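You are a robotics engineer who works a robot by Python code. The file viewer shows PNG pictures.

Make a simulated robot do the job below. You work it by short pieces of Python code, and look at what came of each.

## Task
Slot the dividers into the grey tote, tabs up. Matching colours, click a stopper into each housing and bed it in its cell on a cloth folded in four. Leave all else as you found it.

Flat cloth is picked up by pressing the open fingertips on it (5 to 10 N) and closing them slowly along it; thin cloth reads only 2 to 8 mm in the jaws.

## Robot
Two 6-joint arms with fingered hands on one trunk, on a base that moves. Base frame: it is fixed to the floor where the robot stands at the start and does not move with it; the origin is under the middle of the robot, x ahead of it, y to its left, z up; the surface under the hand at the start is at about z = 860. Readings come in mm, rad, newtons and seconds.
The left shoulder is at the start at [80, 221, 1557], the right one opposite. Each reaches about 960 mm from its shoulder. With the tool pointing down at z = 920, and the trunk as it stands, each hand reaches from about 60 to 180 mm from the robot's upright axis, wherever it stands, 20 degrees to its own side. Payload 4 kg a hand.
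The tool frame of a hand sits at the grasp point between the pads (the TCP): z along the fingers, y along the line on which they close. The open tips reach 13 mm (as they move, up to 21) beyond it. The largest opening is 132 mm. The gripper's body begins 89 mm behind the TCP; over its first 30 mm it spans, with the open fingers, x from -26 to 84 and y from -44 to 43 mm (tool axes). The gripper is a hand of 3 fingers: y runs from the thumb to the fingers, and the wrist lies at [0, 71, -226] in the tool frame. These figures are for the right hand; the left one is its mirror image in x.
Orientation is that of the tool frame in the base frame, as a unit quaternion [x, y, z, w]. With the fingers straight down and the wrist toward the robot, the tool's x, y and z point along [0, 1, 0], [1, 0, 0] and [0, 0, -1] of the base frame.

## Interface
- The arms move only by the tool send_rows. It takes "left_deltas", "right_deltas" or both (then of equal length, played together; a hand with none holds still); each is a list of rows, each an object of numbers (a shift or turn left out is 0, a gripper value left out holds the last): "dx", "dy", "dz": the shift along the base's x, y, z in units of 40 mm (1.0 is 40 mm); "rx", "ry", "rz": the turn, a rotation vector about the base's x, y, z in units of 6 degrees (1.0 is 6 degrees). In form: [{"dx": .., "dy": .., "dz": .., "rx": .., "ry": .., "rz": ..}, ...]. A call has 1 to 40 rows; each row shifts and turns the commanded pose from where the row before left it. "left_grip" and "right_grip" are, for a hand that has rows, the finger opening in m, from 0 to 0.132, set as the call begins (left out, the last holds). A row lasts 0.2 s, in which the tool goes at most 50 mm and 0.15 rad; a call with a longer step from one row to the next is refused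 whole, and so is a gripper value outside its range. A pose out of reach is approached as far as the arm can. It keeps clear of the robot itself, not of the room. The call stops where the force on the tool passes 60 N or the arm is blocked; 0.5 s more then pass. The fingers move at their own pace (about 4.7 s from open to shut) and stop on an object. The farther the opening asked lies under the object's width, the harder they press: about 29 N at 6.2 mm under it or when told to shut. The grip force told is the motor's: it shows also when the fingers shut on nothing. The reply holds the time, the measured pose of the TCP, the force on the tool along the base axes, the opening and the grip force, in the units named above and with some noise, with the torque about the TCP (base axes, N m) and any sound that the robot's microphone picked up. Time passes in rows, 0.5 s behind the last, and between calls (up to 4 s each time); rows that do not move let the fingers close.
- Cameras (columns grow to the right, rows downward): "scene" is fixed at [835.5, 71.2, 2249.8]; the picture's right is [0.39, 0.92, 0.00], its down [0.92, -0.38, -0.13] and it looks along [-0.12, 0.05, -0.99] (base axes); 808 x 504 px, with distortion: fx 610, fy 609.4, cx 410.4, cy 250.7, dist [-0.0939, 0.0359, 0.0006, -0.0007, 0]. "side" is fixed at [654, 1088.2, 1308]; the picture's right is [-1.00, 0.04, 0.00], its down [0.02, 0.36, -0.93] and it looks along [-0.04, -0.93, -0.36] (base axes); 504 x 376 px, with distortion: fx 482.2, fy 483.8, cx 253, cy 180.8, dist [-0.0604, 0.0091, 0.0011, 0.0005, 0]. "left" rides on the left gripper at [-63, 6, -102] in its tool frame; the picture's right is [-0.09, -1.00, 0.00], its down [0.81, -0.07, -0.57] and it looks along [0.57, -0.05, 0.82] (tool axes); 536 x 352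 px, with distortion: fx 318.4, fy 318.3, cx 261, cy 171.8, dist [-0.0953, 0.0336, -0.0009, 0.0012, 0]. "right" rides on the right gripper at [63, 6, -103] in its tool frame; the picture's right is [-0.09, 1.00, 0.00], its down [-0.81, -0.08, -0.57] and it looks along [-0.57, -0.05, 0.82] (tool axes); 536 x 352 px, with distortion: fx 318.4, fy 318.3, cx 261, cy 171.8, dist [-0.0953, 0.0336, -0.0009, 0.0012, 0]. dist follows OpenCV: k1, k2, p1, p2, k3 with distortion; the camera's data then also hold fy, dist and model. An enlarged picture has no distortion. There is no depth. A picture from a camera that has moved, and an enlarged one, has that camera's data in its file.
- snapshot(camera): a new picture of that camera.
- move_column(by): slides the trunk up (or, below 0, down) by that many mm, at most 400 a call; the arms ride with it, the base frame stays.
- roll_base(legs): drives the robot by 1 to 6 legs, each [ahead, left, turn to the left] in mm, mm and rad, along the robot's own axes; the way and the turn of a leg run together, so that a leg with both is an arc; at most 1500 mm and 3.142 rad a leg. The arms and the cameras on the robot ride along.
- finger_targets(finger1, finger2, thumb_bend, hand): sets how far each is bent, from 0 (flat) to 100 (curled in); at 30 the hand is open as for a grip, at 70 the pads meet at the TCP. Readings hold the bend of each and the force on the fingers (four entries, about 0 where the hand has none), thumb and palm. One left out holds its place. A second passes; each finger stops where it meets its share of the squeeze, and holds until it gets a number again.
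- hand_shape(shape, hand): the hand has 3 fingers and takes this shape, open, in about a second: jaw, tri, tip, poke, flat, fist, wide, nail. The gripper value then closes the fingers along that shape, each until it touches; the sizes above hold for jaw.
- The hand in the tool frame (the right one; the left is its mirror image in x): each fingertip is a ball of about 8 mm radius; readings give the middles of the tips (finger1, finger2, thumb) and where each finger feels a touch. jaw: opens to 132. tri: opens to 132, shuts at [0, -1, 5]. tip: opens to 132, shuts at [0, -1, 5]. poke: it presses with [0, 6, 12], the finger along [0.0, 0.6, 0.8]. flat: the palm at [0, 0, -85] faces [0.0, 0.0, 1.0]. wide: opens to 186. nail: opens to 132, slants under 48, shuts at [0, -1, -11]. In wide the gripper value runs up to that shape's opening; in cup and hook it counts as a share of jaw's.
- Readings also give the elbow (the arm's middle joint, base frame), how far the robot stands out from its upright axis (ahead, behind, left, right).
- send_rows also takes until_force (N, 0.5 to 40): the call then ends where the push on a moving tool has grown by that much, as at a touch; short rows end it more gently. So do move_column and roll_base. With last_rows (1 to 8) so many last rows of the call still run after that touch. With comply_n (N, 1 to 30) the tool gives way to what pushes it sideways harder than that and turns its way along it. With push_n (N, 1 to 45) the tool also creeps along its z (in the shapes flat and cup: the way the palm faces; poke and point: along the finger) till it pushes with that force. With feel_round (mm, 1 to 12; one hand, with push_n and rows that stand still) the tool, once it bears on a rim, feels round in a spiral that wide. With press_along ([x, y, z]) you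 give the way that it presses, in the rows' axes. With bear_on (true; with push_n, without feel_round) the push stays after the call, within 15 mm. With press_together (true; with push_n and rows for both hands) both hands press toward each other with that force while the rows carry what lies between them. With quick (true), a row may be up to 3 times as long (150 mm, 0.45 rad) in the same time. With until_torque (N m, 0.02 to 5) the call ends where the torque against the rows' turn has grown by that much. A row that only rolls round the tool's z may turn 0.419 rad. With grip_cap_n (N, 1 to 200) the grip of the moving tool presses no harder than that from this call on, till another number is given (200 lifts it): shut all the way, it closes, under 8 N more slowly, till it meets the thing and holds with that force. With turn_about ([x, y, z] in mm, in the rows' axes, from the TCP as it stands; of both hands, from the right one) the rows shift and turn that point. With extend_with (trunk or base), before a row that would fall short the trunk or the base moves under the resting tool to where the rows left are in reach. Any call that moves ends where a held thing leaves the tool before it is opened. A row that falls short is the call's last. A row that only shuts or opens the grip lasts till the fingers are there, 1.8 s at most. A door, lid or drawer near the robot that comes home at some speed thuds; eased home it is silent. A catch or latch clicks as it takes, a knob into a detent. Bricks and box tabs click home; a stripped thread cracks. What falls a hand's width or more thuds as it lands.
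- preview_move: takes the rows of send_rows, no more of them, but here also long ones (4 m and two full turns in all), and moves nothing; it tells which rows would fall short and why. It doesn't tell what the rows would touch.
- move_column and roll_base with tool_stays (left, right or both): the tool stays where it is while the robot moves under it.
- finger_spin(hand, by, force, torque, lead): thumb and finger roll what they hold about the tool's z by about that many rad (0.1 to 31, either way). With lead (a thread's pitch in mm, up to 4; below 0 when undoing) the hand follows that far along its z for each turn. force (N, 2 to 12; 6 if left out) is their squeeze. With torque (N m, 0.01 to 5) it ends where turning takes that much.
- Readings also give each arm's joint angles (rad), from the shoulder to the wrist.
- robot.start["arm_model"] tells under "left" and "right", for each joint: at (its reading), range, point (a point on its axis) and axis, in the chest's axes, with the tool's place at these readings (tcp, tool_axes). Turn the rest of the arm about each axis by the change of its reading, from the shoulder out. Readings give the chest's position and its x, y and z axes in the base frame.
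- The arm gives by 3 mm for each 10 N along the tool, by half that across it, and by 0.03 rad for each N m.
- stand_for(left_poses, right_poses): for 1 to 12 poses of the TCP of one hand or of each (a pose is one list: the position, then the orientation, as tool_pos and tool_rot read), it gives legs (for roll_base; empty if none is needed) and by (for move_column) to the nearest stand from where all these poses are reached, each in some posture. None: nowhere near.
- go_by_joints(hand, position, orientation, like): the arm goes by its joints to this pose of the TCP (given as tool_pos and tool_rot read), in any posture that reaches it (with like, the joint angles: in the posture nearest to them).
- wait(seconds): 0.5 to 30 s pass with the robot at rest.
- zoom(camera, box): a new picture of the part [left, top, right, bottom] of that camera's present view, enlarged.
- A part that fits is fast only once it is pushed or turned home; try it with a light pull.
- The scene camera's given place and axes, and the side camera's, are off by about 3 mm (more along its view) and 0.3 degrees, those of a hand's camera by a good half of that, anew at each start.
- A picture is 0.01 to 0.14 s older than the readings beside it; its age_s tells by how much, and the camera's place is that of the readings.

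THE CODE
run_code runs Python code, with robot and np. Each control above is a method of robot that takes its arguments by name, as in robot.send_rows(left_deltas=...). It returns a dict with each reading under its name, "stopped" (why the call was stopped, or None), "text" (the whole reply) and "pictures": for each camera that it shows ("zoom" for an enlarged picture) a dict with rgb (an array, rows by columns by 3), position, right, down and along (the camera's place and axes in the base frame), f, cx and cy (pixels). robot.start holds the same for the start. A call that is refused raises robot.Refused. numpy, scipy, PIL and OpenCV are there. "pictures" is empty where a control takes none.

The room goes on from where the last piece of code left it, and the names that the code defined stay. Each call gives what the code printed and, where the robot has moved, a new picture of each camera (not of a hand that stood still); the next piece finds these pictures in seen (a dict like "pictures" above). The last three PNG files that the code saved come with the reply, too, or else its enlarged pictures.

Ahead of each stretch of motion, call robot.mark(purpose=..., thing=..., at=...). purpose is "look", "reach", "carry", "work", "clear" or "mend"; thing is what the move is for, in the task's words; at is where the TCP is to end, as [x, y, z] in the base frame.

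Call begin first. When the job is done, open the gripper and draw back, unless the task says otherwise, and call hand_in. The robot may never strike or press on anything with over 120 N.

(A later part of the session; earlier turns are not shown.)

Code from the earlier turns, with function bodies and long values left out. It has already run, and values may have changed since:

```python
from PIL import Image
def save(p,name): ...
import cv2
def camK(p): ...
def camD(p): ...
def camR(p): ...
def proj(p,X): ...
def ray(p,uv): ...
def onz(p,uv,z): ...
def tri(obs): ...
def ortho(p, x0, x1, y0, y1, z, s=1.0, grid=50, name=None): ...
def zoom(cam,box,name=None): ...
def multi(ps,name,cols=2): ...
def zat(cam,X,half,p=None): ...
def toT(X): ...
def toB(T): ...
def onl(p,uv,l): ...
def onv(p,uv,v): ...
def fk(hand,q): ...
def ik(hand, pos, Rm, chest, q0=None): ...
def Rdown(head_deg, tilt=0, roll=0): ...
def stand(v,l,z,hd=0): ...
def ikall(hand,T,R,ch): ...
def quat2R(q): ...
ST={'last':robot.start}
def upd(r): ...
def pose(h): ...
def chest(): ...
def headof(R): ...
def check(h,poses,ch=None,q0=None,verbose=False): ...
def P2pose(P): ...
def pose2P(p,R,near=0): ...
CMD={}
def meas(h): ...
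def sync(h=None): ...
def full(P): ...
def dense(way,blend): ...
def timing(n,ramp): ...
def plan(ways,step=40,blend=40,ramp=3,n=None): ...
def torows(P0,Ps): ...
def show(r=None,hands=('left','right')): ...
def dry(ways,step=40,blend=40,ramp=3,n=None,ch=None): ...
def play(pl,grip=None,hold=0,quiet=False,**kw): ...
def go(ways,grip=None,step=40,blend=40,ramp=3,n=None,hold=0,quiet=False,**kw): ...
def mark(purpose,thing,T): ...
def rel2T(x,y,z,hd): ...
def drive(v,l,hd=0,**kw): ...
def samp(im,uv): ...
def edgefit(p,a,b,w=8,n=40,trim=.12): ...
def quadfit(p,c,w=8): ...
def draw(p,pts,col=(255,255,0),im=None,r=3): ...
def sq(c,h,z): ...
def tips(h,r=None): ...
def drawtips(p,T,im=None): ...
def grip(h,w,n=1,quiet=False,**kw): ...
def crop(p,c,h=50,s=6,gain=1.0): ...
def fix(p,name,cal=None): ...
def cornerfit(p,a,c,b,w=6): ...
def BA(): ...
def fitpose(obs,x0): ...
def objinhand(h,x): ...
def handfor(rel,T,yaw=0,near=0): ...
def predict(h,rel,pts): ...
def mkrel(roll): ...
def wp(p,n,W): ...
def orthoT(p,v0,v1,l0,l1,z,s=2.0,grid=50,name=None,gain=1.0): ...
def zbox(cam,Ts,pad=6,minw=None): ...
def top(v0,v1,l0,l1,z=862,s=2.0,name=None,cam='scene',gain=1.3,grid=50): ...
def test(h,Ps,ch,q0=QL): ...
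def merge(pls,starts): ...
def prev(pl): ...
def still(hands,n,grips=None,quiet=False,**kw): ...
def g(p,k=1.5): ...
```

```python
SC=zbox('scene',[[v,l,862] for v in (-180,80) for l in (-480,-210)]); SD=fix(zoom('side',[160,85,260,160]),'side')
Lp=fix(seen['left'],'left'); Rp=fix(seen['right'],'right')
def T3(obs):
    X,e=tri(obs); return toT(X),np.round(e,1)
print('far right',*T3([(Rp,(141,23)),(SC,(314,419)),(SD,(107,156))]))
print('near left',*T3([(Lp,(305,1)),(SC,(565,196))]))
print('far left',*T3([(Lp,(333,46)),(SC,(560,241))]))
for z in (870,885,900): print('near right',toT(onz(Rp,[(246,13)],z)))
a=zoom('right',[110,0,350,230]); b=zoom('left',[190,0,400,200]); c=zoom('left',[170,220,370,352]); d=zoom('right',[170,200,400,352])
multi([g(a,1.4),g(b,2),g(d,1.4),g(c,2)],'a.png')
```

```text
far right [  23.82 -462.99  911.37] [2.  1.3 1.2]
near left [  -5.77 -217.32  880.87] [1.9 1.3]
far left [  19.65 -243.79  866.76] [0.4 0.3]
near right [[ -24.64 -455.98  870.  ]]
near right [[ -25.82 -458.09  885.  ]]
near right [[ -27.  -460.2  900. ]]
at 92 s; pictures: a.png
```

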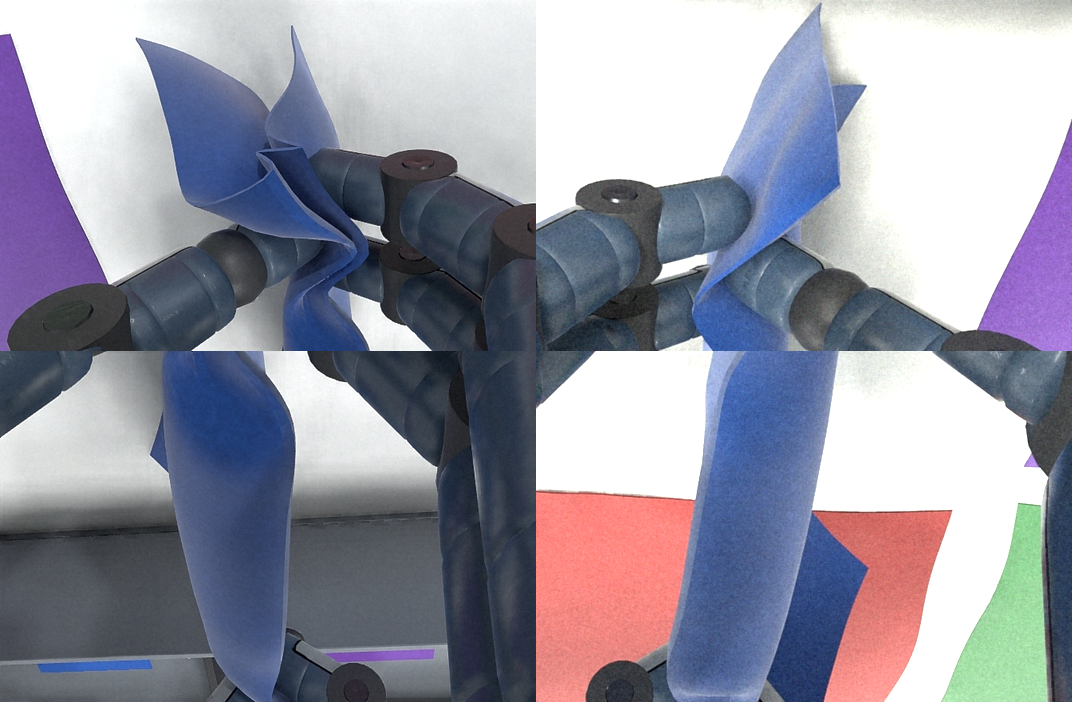

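```python
def two(path,half):
    # path rows: v,l,z,yaw,tilt
    out={'left':[],'right':[]}
    for v,l,z,yaw,tilt in path:
        d=np.array([-np.sin(np.radians(yaw)),np.cos(np.radians(yaw))])*half
        out['left'].append([v+d[0],l+d[1],z,yaw,tilt,0]); out['right'].append([v-d[0],l-d[1],z,yaw,tilt,0])
    return out
ways=two([[-55,-345,955,-1,8],[-90,-347,918,-5,18],[-122,-350,892,-9,28]],82)
pl=plan(ways,step=14,blend=20,ramp=2)
if prev(pl):
    mark('work','blue cloth',ways['right'][-1])
    r=play(pl)
    top(-220,120,-520,-170,s=2.5,name='c.png')
```

```text
left rows 14 ik err 0.0 margin 0.39 [-0.83 -0.52  0.    1.73 -1.4  -0.64 -1.49]
right rows 14 ik err 0.0 margin 0.45 [-1.12 -0.45  0.    1.7  -1.27 -1.18 -1.36]
every row is in reach
t 94.9 stopped None chestT [-457.56 -346.76 1556.8 ] hd -0.39
  left [-109.09 -269.57  892.     -9.05   28.5     0.06] F [-0.85  0.3   0.7 ] Tq [-0.11  0.01 -0.04] w 6.6 g 24.8 q [-0.86 -0.52  0.    1.73 -1.42 -0.66 -1.46]
  right [-135.1  -431.52  891.9    -8.69   27.75    0.21] F [-0.23  1.19  0.3 ] Tq [-0.07 -0.03 -0.07] w 7.0 g 24.9 q [-1.13 -0.46  0.    1.7  -1.27 -1.19 -1.37]
  > left joints allow a turn about the tool's z of: [0.349, -5.411]
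  > right joints allow a turn about the tool's z of: [4.887, -0.873]
at 96 s; pictures: scene, right, left, side, c.png
```

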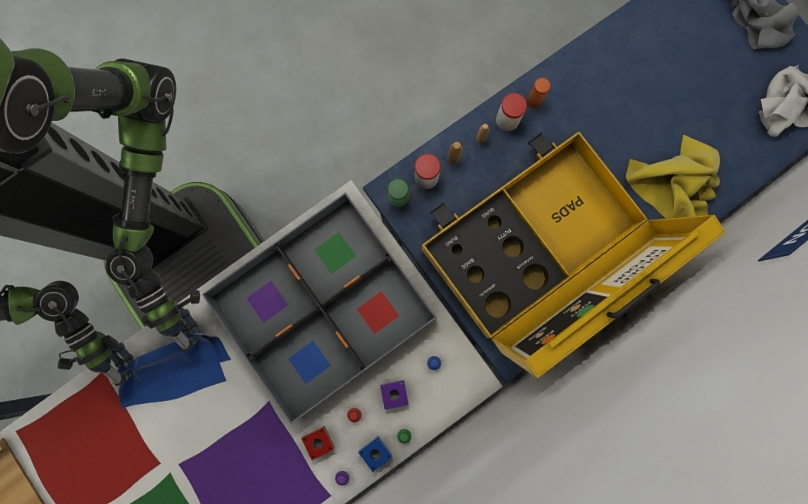

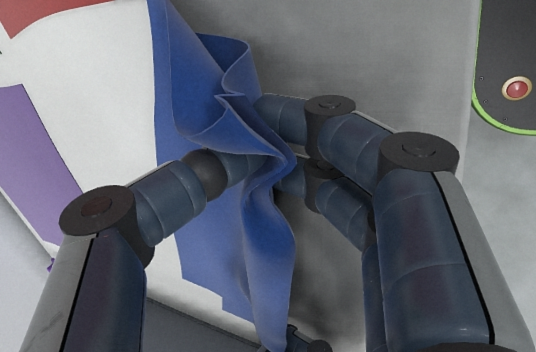

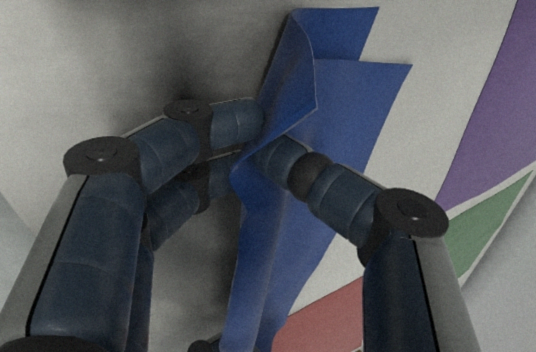

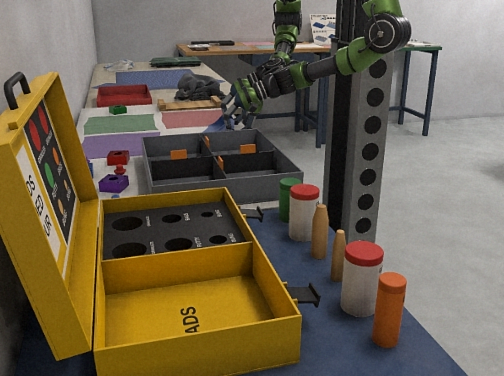

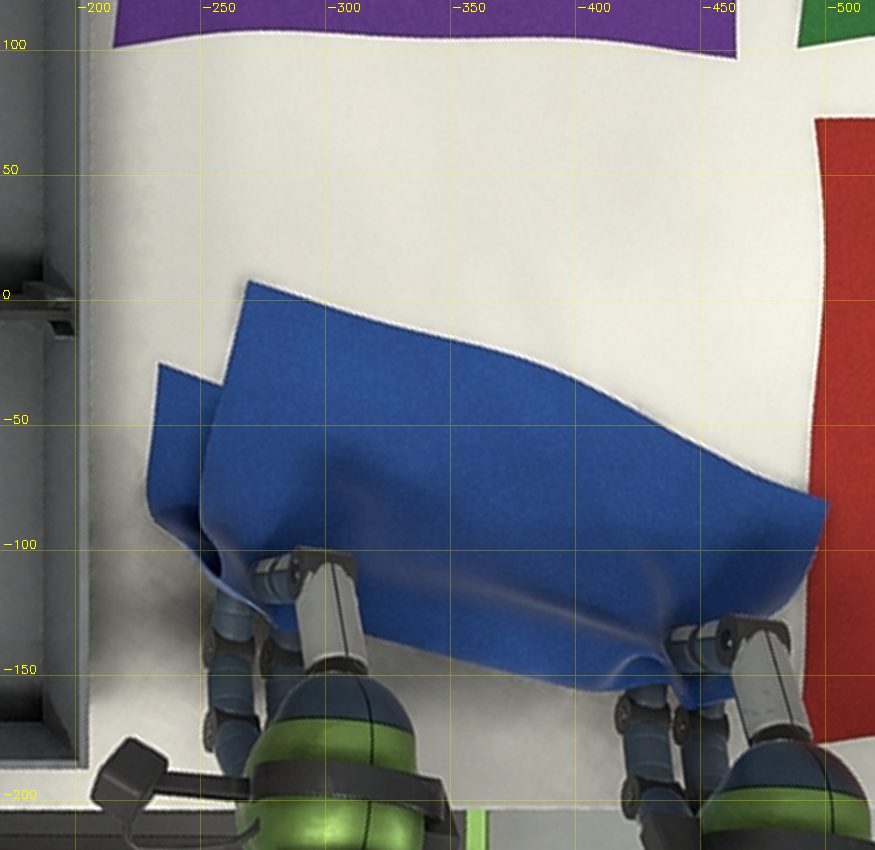

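```python
ways=two([[-150,-354,894,-9,28],[-172,-358,912,-9,24],[-175,-358,960,-6,12]],82)
pl=plan(ways,step=14,blend=20,ramp=2)
pl={h:np.r_[np.repeat(CMD[h][None],4,0),p] for h,p in pl.items()}
if prev(pl):
    mark('clear','blue cloth',ways['right'][-1])
    r=play(pl,grip={'left':28,'right':28})
    top(-220,120,-520,-170,s=2.5,name='c.png')
```

```text
left rows 16 ik err 0.0 margin 0.47 [-0.94 -0.57  0.    2.09 -0.78 -0.98 -2.03]
right rows 16 ik err 0.0 margin 0.47 [-1.04 -0.58  0.    2.1  -0.87 -1.2  -1.8 ]
every row is in reach
t 100.8 stopped None chestT [-457.78 -346.81 1556.8 ] hd -0.39
  left [-166.6  -276.47  959.8    -5.83   12.53   -0.  ] F [-0.37  0.19 -1.  ] Tq [-0.05 -0.09 -0.03] w 28.9 g 0.1 q [-0.97 -0.58  0.    2.09 -0.81 -1.   -1.99]
  right [-184.23 -439.89  959.7    -5.92   11.88   -0.05] F [0.14 0.58 0.4 ] Tq [-0.06  0.01 -0.05] w 27.3 g 0.2 q [-1.06 -0.59  0.    2.1  -0.88 -1.21 -1.78]
  > left joints allow a turn about the tool's z of: [0.524, -1.396]
  > right joints allow a turn about the tool's z of: [1.222, -0.698]
at 101 s; pictures: scene, right, left, side, c.png
```

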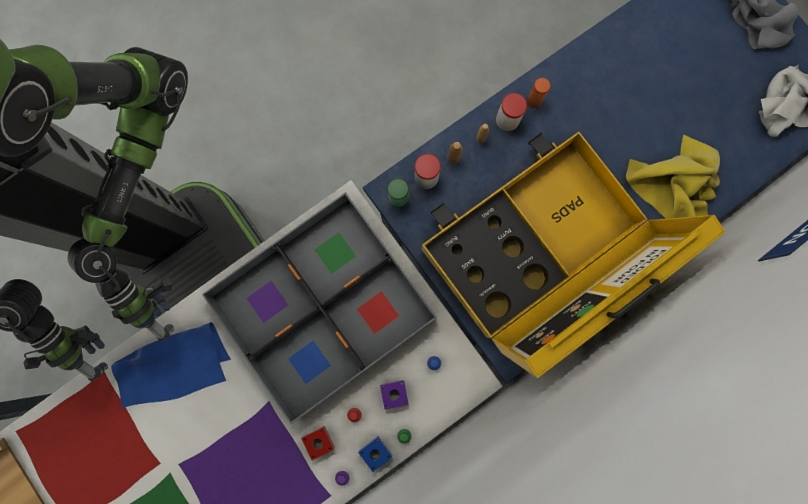

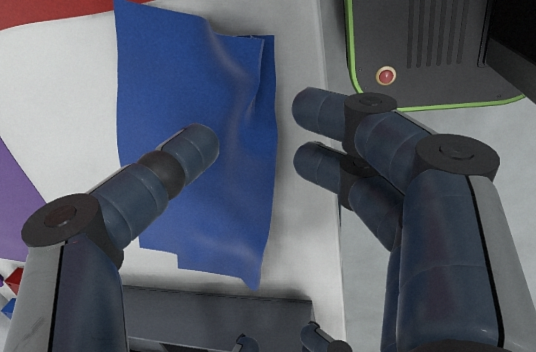

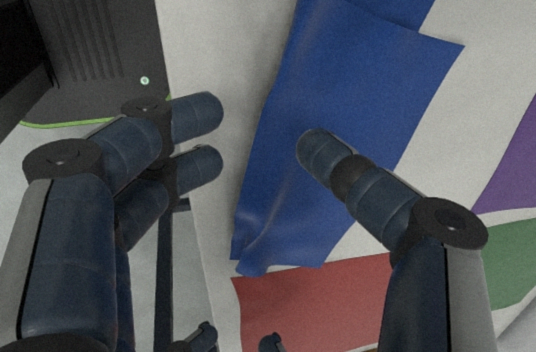

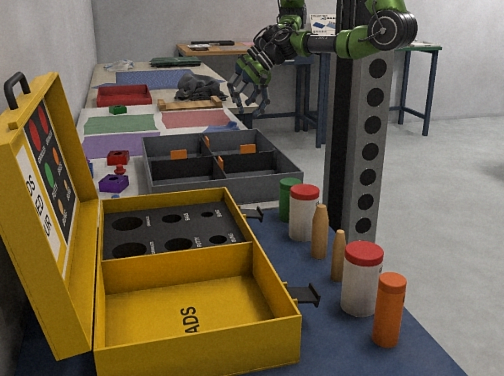

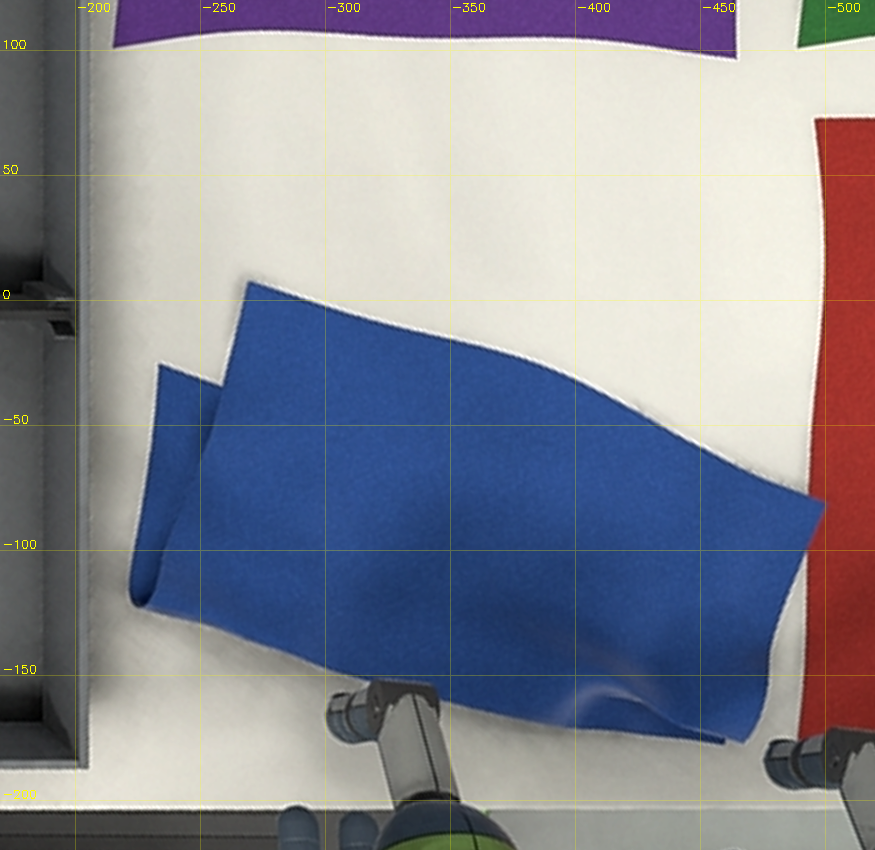

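```python
def tipP(T,hd,tilt,w,which='fingers'):
    # TCP pose that puts the bottom of the fingers' (or thumb's) tips at T
    R=Rdown(hd,tilt); y=(w/2+7.5) if which=='fingers' else -(w/2+8.7)
    c=toB(T)+[0,0,8]; return np.r_[toT(c-R@np.array([0,y,4.8 if which=='fingers' else 4.2])),hd,tilt,0]
A=tipP([-85,-268,869],-16,18,28); B=tipP([-119,-253,869],-7,18,28)
pl=plan({'left':[A+[-15,0,35,0,0,0],A]},step=25,blend=25)
if prev(pl):
    mark('mend','blue cloth',B)
    r=play(pl)
    r=still(['left'],3,push_n=4,press_along=[0,0,-1])
    z=CMD['left'][2]; B[2]=z
    r=go({'left':[B]},step=5,ramp=2,push_n=4,press_along=[0,0,-1])
    top(-220,120,-520,-170,s=2.5,name='c.png')
```

```text
left rows 9 ik err 0.0 margin 0.49 [-0.53 -0.4   0.    1.74 -0.58 -0.4  -2.45]
every row is in reach
t 103.1 stopped None chestT [-457.45 -347.19 1556.8 ] hd -0.39
  left [ -66.83 -273.36  887.8   -15.89   18.23   -0.1 ] F [-1.05  0.76  0.3 ] Tq [-0.15 -0.12 -0.03] w 28.9 g 0.0 q [-0.55 -0.41  0.    1.74 -0.63 -0.41 -2.4 ]
  > left joints allow a turn about the tool's z of: [0.0, -5.76]
t 104.1 stopped None chestT [-457.55 -347.17 1556.8 ] hd -0.39
  left [ -66.69 -273.19  884.1   -15.88   18.31   -0.01] F [-0.17  0.14  0.4 ] Tq [-0.03  0.01  0.  ] w 28.9 g 0.0 q [-0.55 -0.41  0.    1.73 -0.65 -0.39 -2.39]
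  > left joints allow a turn about the tool's z of: [0.0, -5.76]
   left tips [[-11.9, 21.7, 5.6], [12.4, 21.5, 4.8], [-0.2, -23.3, 3.4]] ff [0.0, 0.0, 0.1, 0.0, 0.1, 0.1]
t 107.2 stopped None chestT [-458.01 -347.37 1556.9 ] hd -0.39
  left [ -99.45 -256.54  881.3    -6.84   18.41    0.05] F [1.38 0.19 6.3 ] Tq [-0.09  0.06 -0.04] w 28.9 g 0.1 q [-0.67 -0.47  0.    1.76 -0.98 -0.57 -1.92]
  > left joints allow a turn about the tool's z of: [0.175, -5.585]
at 107 s; pictures: scene, left, side, c.png
```

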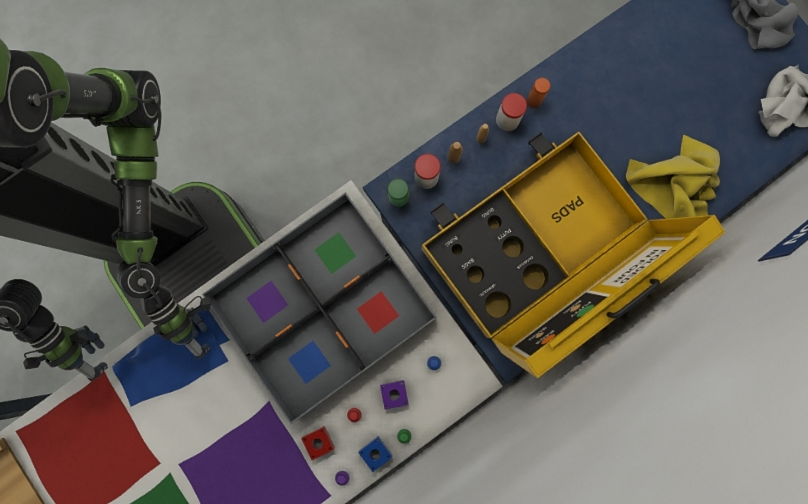

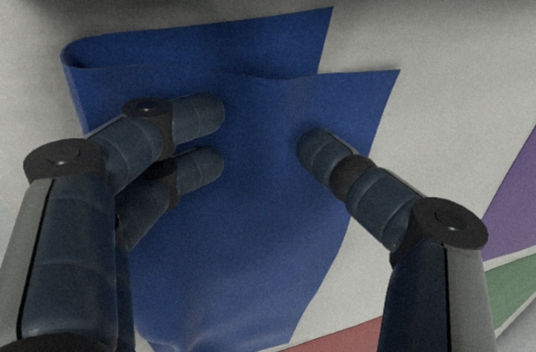

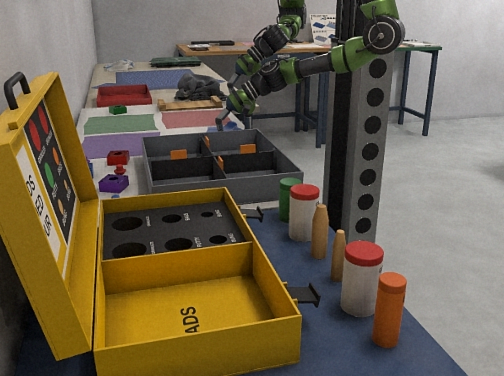

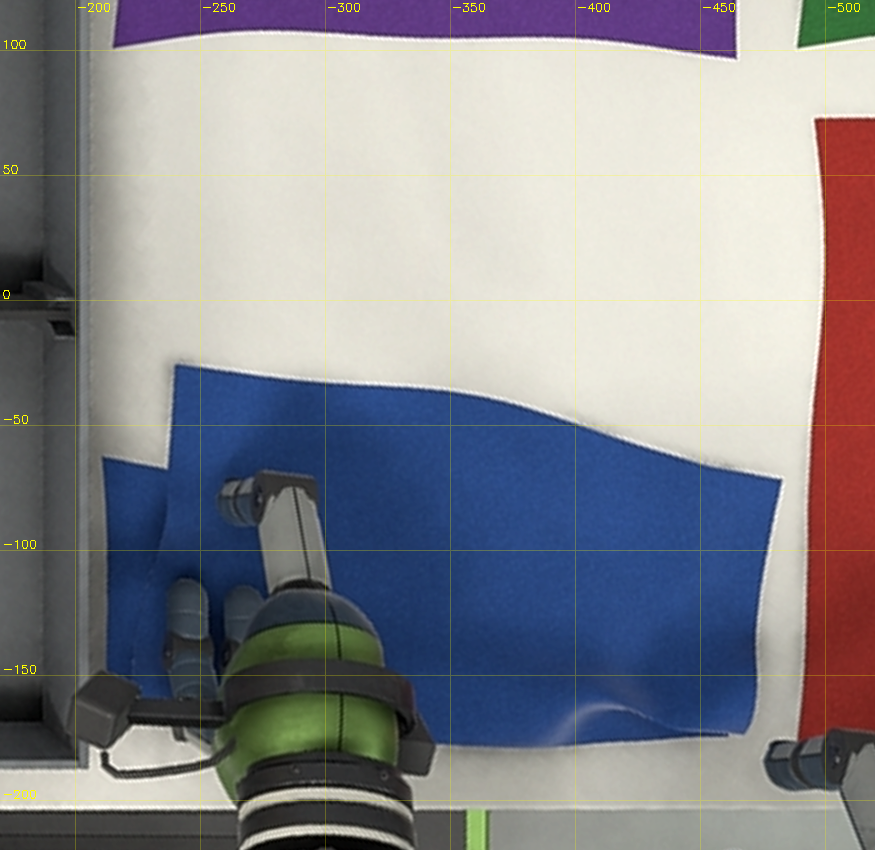

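```python
B=CMD['left']+[46,-30,0,-10,0,0]
mark('mend','blue cloth',B)
r=go({'left':[B]},step=7,ramp=2,push_n=4,press_along=[0,0,-1])
r=go({'left':[CMD['left']+[0,0,35,0,-4,0]]},step=14,ramp=2,quiet=True)
top(-220,120,-520,-170,s=2.5,name='c.png')
orthoT(fix(robot.snapshot(camera='left')['pictures']['left'],'left'),-200,60,-420,-180,863,3,gain=2.0,name='a.png');
```

```text
t 110.1 stopped None chestT [-457.65 -347.15 1556.8 ] hd -0.39
  left [ -54.66 -285.78  881.2   -16.89   18.15   -0.17] F [-0.66  0.67  1.7 ] Tq [-0.08 -0.01 -0.02] w 29.2 g 0.0 q [-0.56 -0.36  0.    1.69 -0.63 -0.4  -2.41]
  > left joints allow a turn about the tool's z of: [0.0, -5.76]
at 111 s; pictures: scene, left, side, c.png, a.png
```

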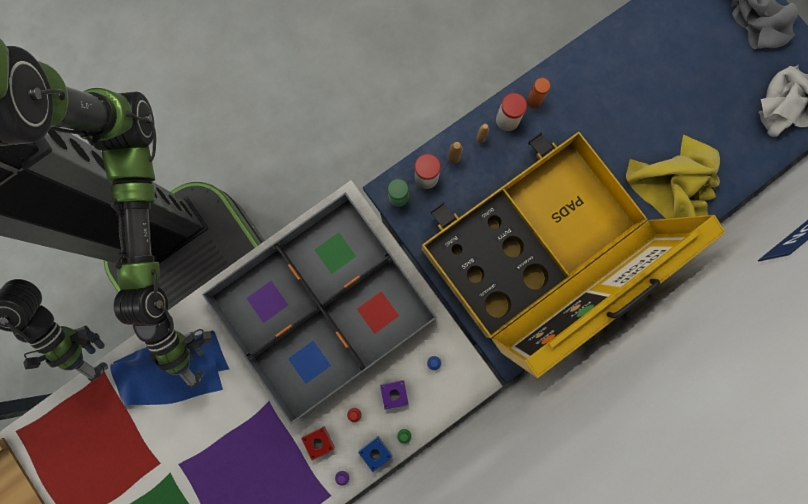

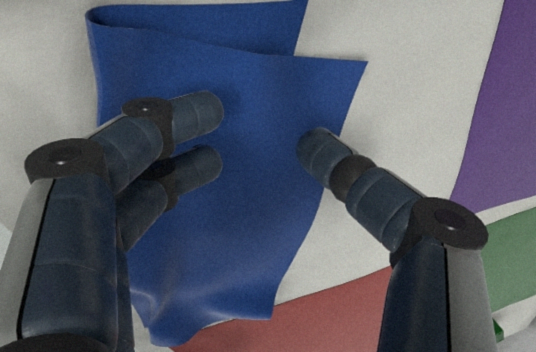

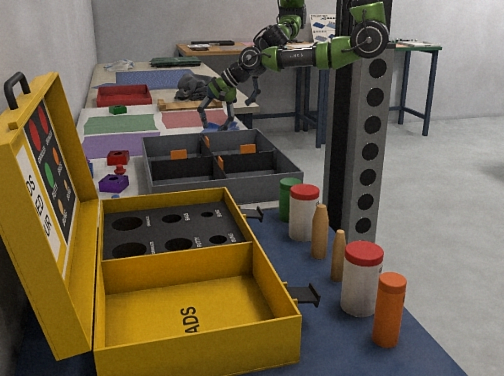

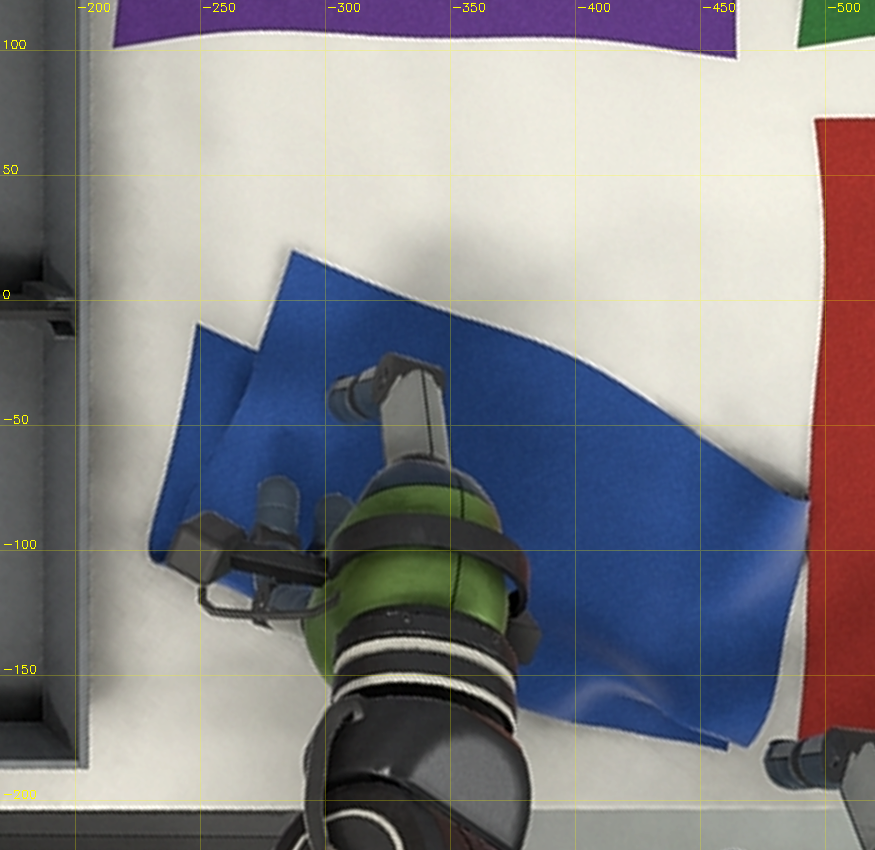

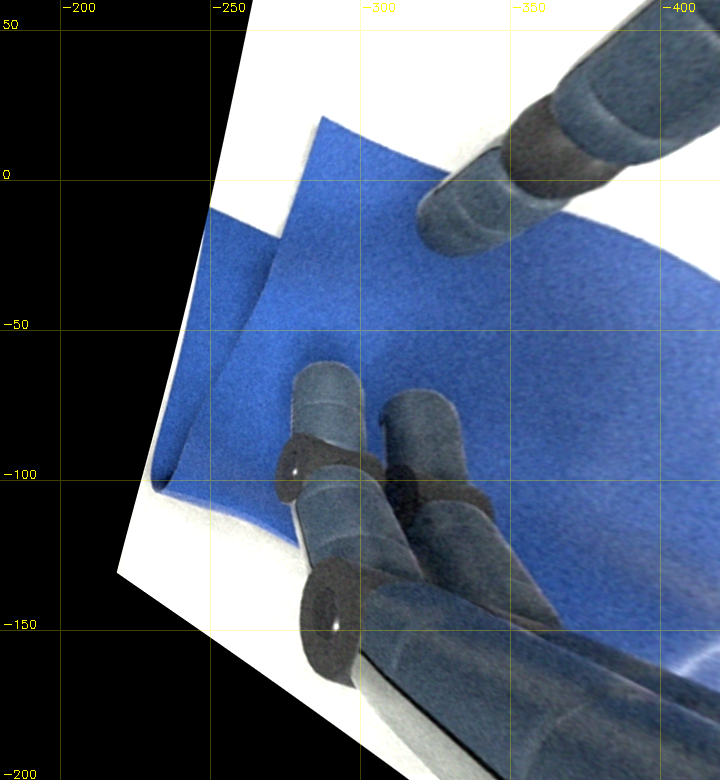

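```python
A=[-50.5,-261.5,881,3,-2.0,0]
pl=plan({'left':[np.array(A)+[0,0,14,0,0,0],A]},step=20,blend=12)
mark('mend','blue cloth',A)
r=play(pl,grip={'left':36},hold=2)
def wrench(h,r=None):
    r=r or ST['last']; R=quat2R(r[h+'_tool_rot'])
    return np.array(r[h+'_contact_force'])@R, np.array(r[h+'_ft_torque'])@R
W0={'left':wrench('left')}
def cop(h):
    F,T=wrench(h); F=F-W0[h][0]; T=T-W0[h][1]
    # tool y of the centre of pressure (positive = on the fingers' side), tool x
    return F,T,(T[0]*1000+13*F[1])/F[2],-(T[1]*1000-13*F[0])/F[2]
r=still(['left'],6,push_n=8)
print(cop('left'))
```

```text
t 114.3 stopped None chestT [-457.09 -347.38 1556.8 ] hd -0.39
  left [ -50.21 -261.25  880.2     2.85   -1.74    0.16] F [-0.7   0.06  0.6 ] Tq [-0.03 -0.11  0.02] w 36.3 g 0.0 q [-0.47 -0.21  0.    1.67 -0.41 -0.9  -2.45]
  > left joints allow a turn about the tool's z of: [0.349, -1.92]
t 115.7 stopped None chestT [-457.82 -347.42 1556.8 ] hd -0.39
  left [ -49.21 -261.79  875.3     2.85   -1.19    0.32] F [-0.08  0.53  8.7 ] Tq [ 0.   -0.16  0.05] w 36.3 g 0.0 q [-0.48 -0.21  0.    1.66 -0.42 -0.89 -2.43]
  > left joints allow a turn about the tool's z of: [0.349, -1.92]
   left tips [[-12.0, 26.4, 4.8], [11.8, 25.9, 5.8], [0.2, -27.3, 3.8]] ff [0.0, 0.1, 0.1, 0.0, 0.1, 0.0]
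(array([-0.39, -0.48, -8.12]), array([ 0.06, -0.02, -0.03]), np.float64(-6.534263250867048), np.float64(-2.3456714315219944))
at 116 s; pictures: scene, left, side
```

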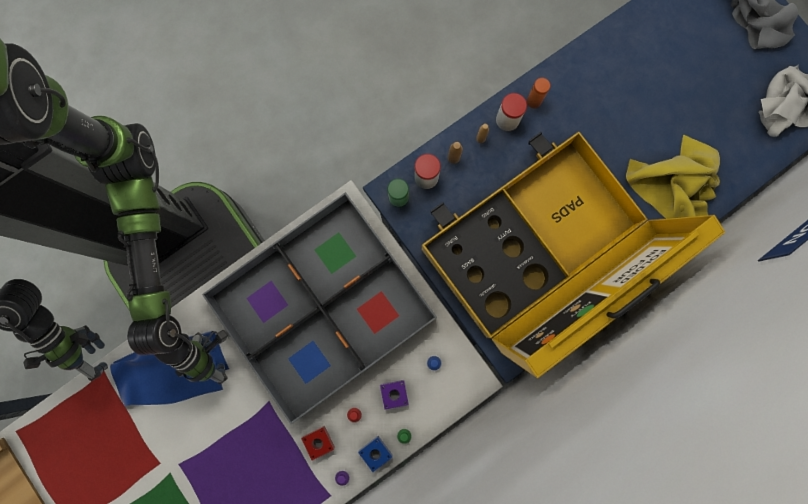

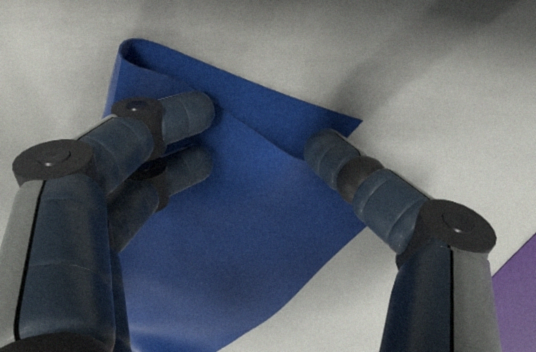

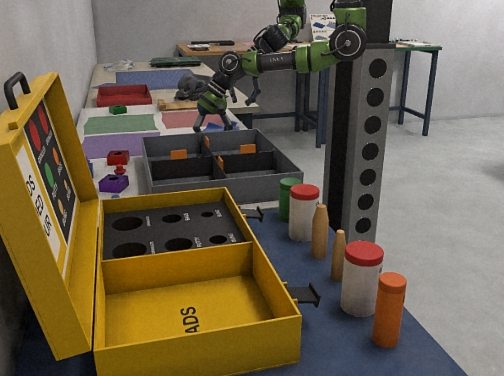

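```python
B=CMD['left']+[-19,-1,0,0,0.4,0]
mark('mend','blue cloth',B)
r=go({'left':[B]},n=7,ramp=0,grip={'left':74},push_n=8,hold=1)
print(cop('left'),r['left_fingertips'])
top(-220,120,-520,-170,s=2.5,name='c.png');
```

```text
t 118.0 stopped None chestT [-458.26 -347.11 1556.9 ] hd -0.38
  left [ -67.8  -263.06  874.      2.85   -1.19    0.32] F [-0.1   2.18 10.4 ] Tq [-0.01 -0.19  0.03] w 30.0 g 1.1 q [-0.51 -0.25  0.    1.68 -0.44 -0.89 -2.39]
  > left joints allow a turn about the tool's z of: [0.349, -1.92]
(array([-2.03, -0.51, -9.83]), array([ 0.09, -0.01, -0.01]), np.float64(-8.004147185880425), np.float64(2.0096737249899985)) [[-11.4, 20.5, 4.2], [12.1, 18.6, 3.9], [-0.3, -22.0, 3.1]]
at 118 s; pictures: scene, left, side, c.png
```

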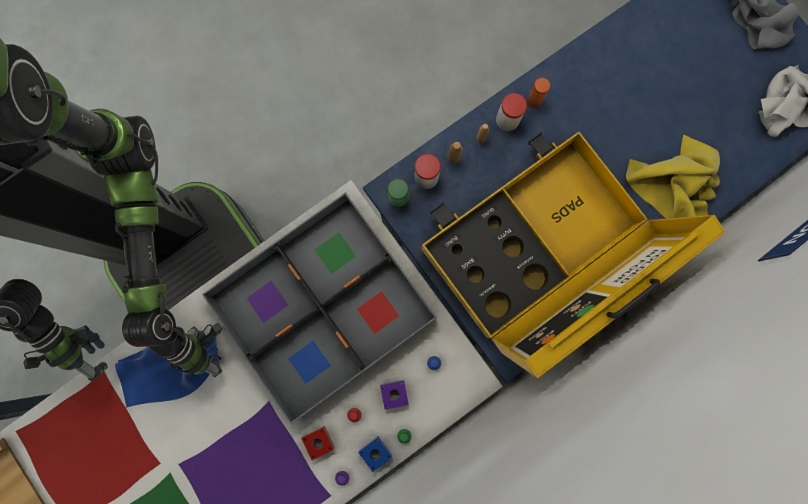

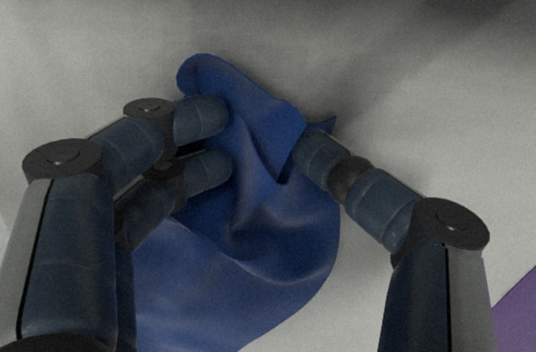

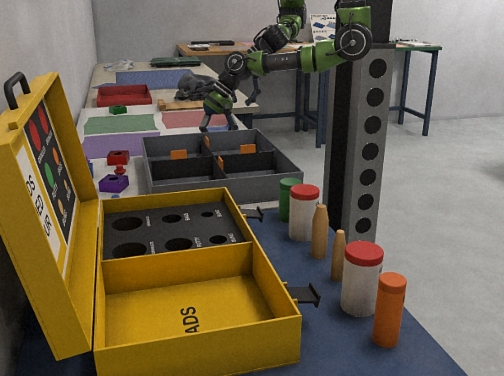

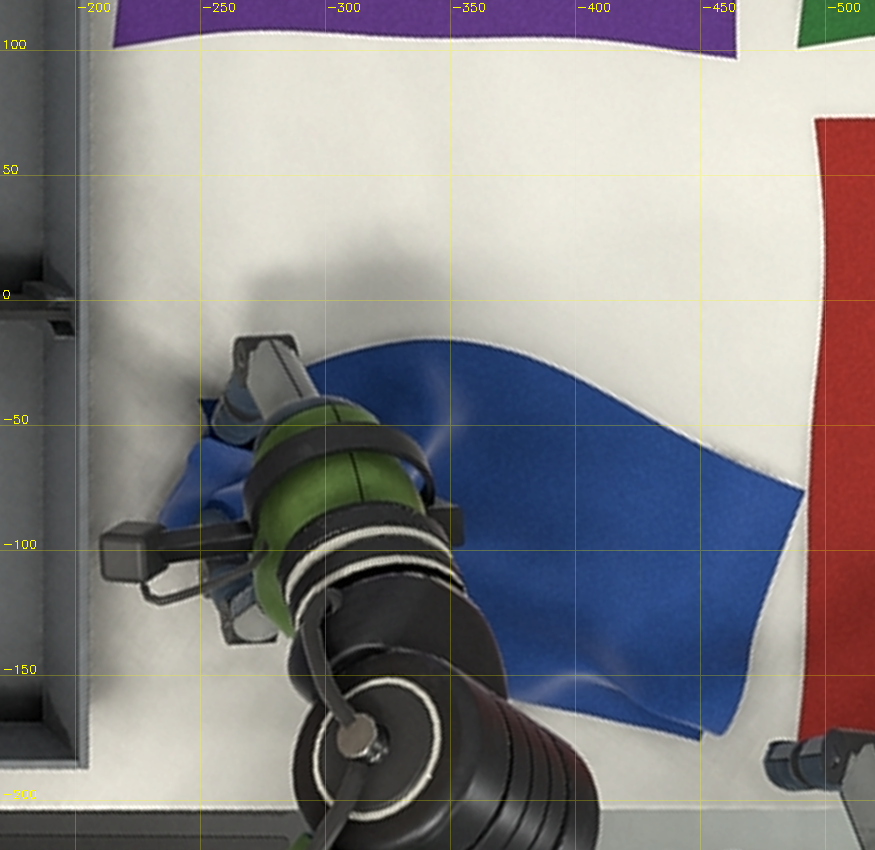

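```python
print(r['text'])
r=upd(robot.wait(seconds=0.5)); show(r,['left']); print(r['left_fingertips'],r['left_bend'])
a=zoom('left',[140,30,380,290]); b=zoom('right',[120,200,380,352])
multi([g(a,2.2),g(b,1.4)],'a.png')
```

```text
t: 118.0
left_tool_pos: [703.8, -366.6, 874.0]
left_tool_rot: [0.799, -0.601, -0.004, 0.01]
left_contact_force: [-0.6, 2.1, 10.4]
left_ft_torque: [0.03, -0.19, 0.03]
left_width: 30.0
left_grip_force: 1.1
left_shape: jaw
left_bend: [63.0, 64.0, 61.0]
left_finger forces: [0.1, 0.0, 0.0, 0.0, 0.0, 0.0]
left_fingertips: [[-11.4, 20.5, 4.2], [12.1, 18.6, 3.9], [-0.3, -22.0, 3.1]]
left_joint angles: [-0.511, -0.246, 0.0, 1.682, -0.443, -0.89, -2.388]
left_elbow: [320.0, -289.0, 1184.0]
right_tool_pos: [630.6, -565.5, 959.6]
right_tool_rot: [0.747, -0.657, 0.069, -0.078]
right_contact_force: [-0.5, 0.8, 0.2]
right_ft_torque: [-0.1, -0.07, -0.06]
right_width: 27.3
right_grip_force: 0.1
right_shape: jaw
right_bend: [62.0, 62.0, 62.0]
right_finger forces: [0.1, 0.0, 0.0, 0.0, 0.0, 0.0]
right_fingertips: [[12.1, 22.3, 5.1], [-11.7, 21.5, 5.1], [0.0, -23.7, 5.3]]
right_joint angles: [-1.061, -0.592, 0.0, 2.101, -0.881, -1.211, -1.784]
right_elbow: [420.0, -905.0, 1224.0]
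left joints allow a turn about the tool's z of: [0.349, -1.92]
trunk travel left (down, up): [-809.0, 31.0]
robot x, y, heading: [344.1, -537.7, 0.229]
stands out: [460.0, 290.0, 320.0, 450.0]
chest position: [343.0, -537.9, 1556.9]
chest axes: [[0.9749, 0.2227, 0.0], [-0.2227, 0.9749, 0.0002], [0.0, -0.0002, 1.0]]
t 118.5 stopped None chestT [-458.38 -347.18 1556.9 ] hd -0.39
  left [ -67.92 -263.14  874.1     2.85   -1.1     0.25] F [-0.15  1.99 10.3 ] Tq [ 0.02 -0.14  0.03] w 29.6 g 0.6 q [-0.51 -0.25  0.    1.68 -0.44 -0.89 -2.39]
[[-11.4, 20.5, 4.2], [12.1, 18.6, 3.9], [-0.3, -22.0, 3.1]] [63.0, 64.0, 61.0]
at 119 s; pictures: scene, side, a.png
```

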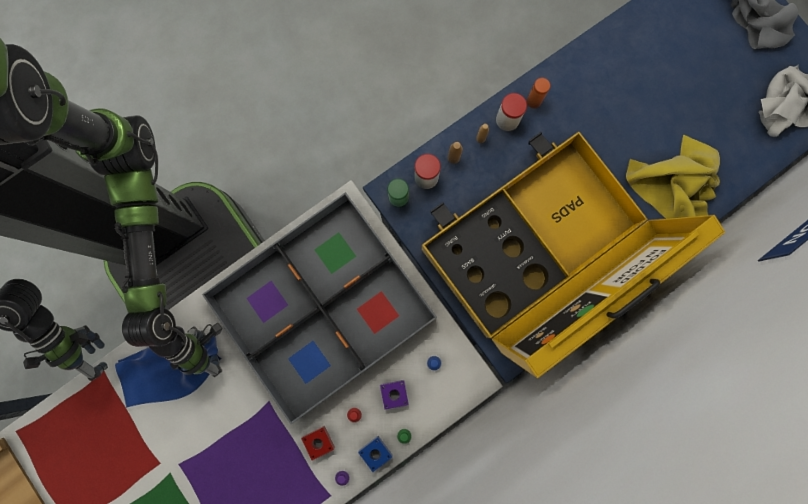

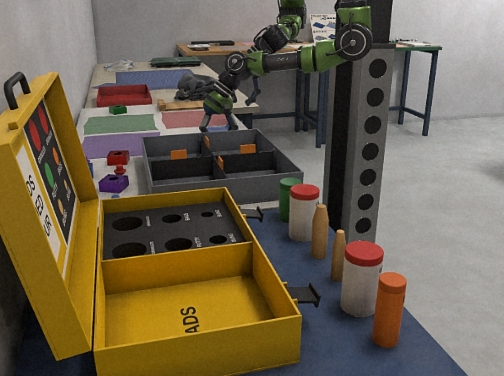

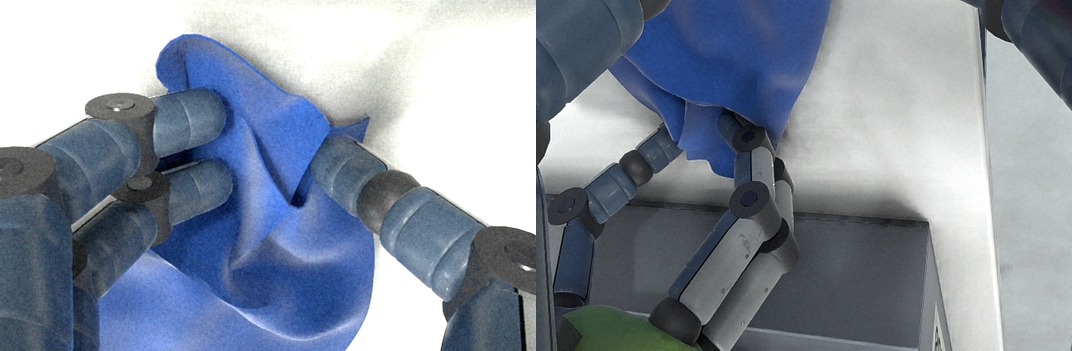

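```python
mark('mend','blue cloth',[-68,-263,915])
P=CMD['left'].copy()
Ps=np.array([P+[0,0,.7,0,-.3,0]]*8+[P+[0,0,z,0,-.3,0] for z in (8,20,32,40)])
r=play({'left':Ps},grip={'left':88})
top(-220,120,-520,-170,s=2.5,name='c.png')
a=zoom('left',[60,0,420,300]); Image.fromarray(g(a,2)).save('a.png')
```

```text
t 121.4 stopped None chestT [-457.19 -347.36 1556.8 ] hd -0.39
  left [ -69.09 -262.86  909.3     2.84   -1.6     0.35] F [ 0.1  -0.44 -1.1 ] Tq [0.06 0.01 0.02] w 87.8 g 0.1 q [-0.51 -0.27  0.    1.81 -0.41 -0.99 -2.44]
  > left joints allow a turn about the tool's z of: [0.349, -1.571]
at 121 s; pictures: scene, left, side, c.png, a.png
```

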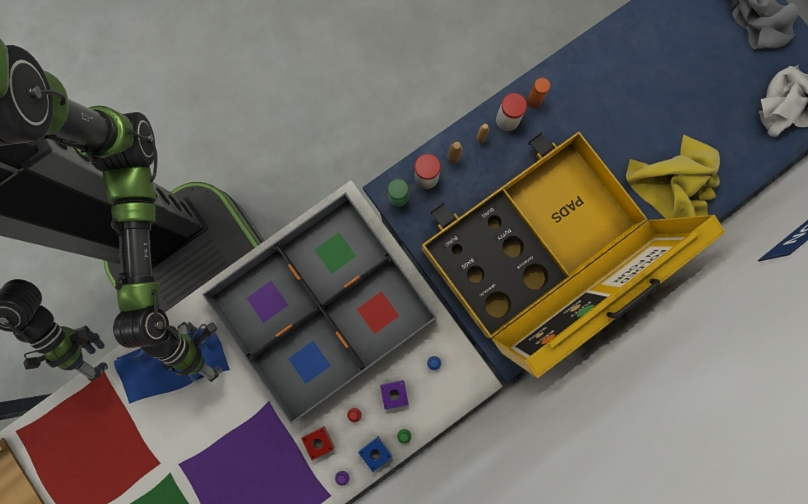

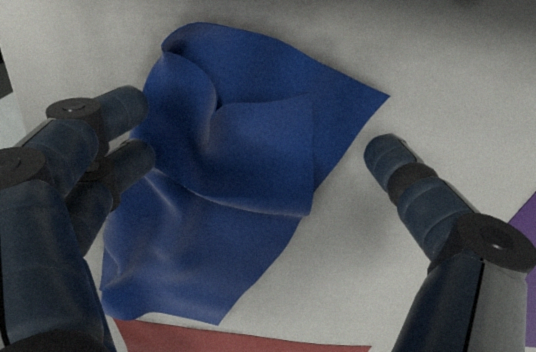

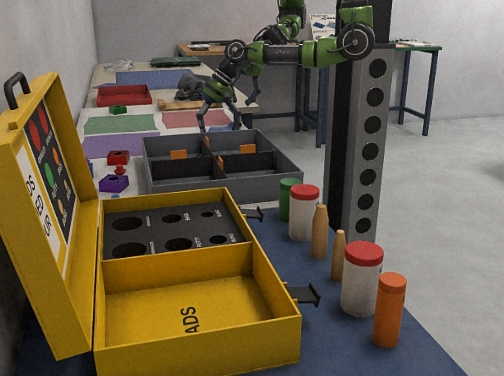

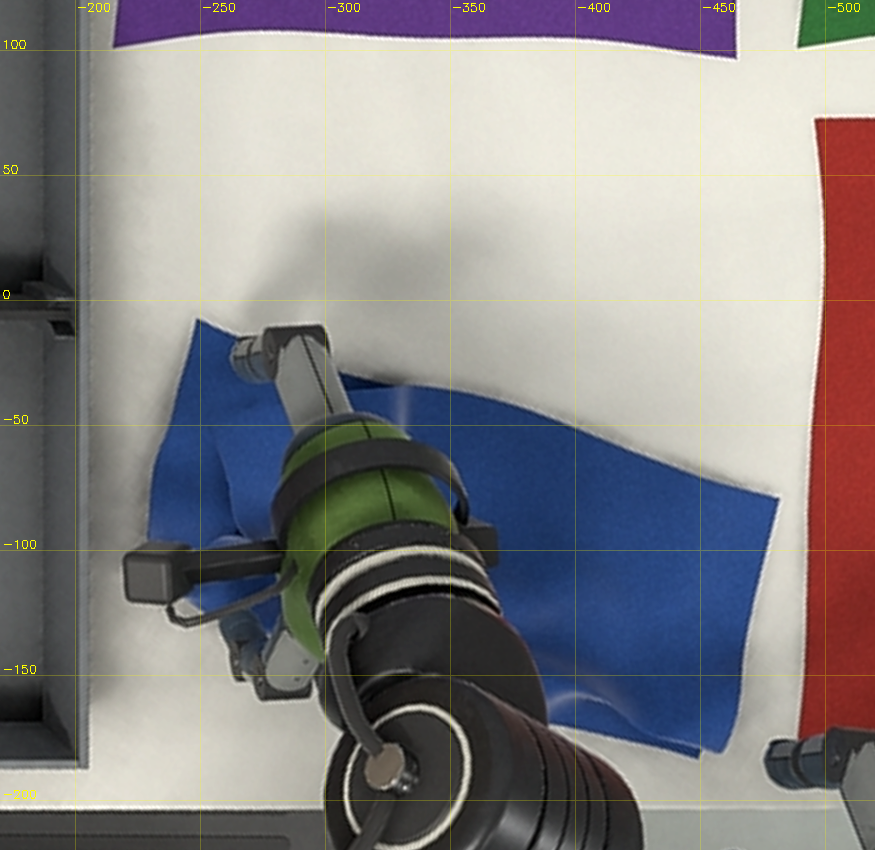

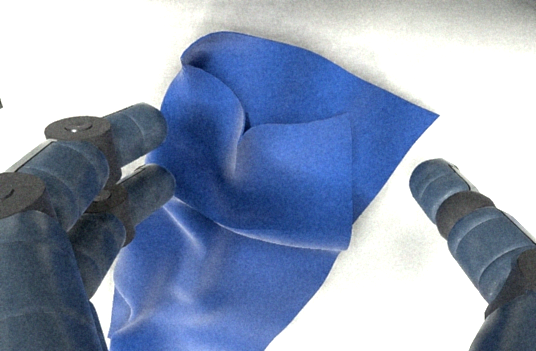

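```python
Rp=fix(robot.snapshot(camera='right')['pictures']['right'],'right'); Lp=fix(seen['left'],'left')
b=zoom('right',[110,150,330,330]); Image.fromarray(cv2.resize(g(b,1.5),None,fx=2,fy=2,interpolation=cv2.INTER_CUBIC)).save('a.png')
a=zoom('left',[120,0,420,260]); Image.fromarray(cv2.resize(g(a,2.2),None,fx=2,fy=2,interpolation=cv2.INTER_CUBIC)).save('b.png')
Image.fromarray(g(zbox('scene',[[v,l,862] for v in (-140,10) for l in (-380,-220)]),1.8)).save('c.png')
```

```text
at 121 s; pictures: a.png, b.png, c.png
```

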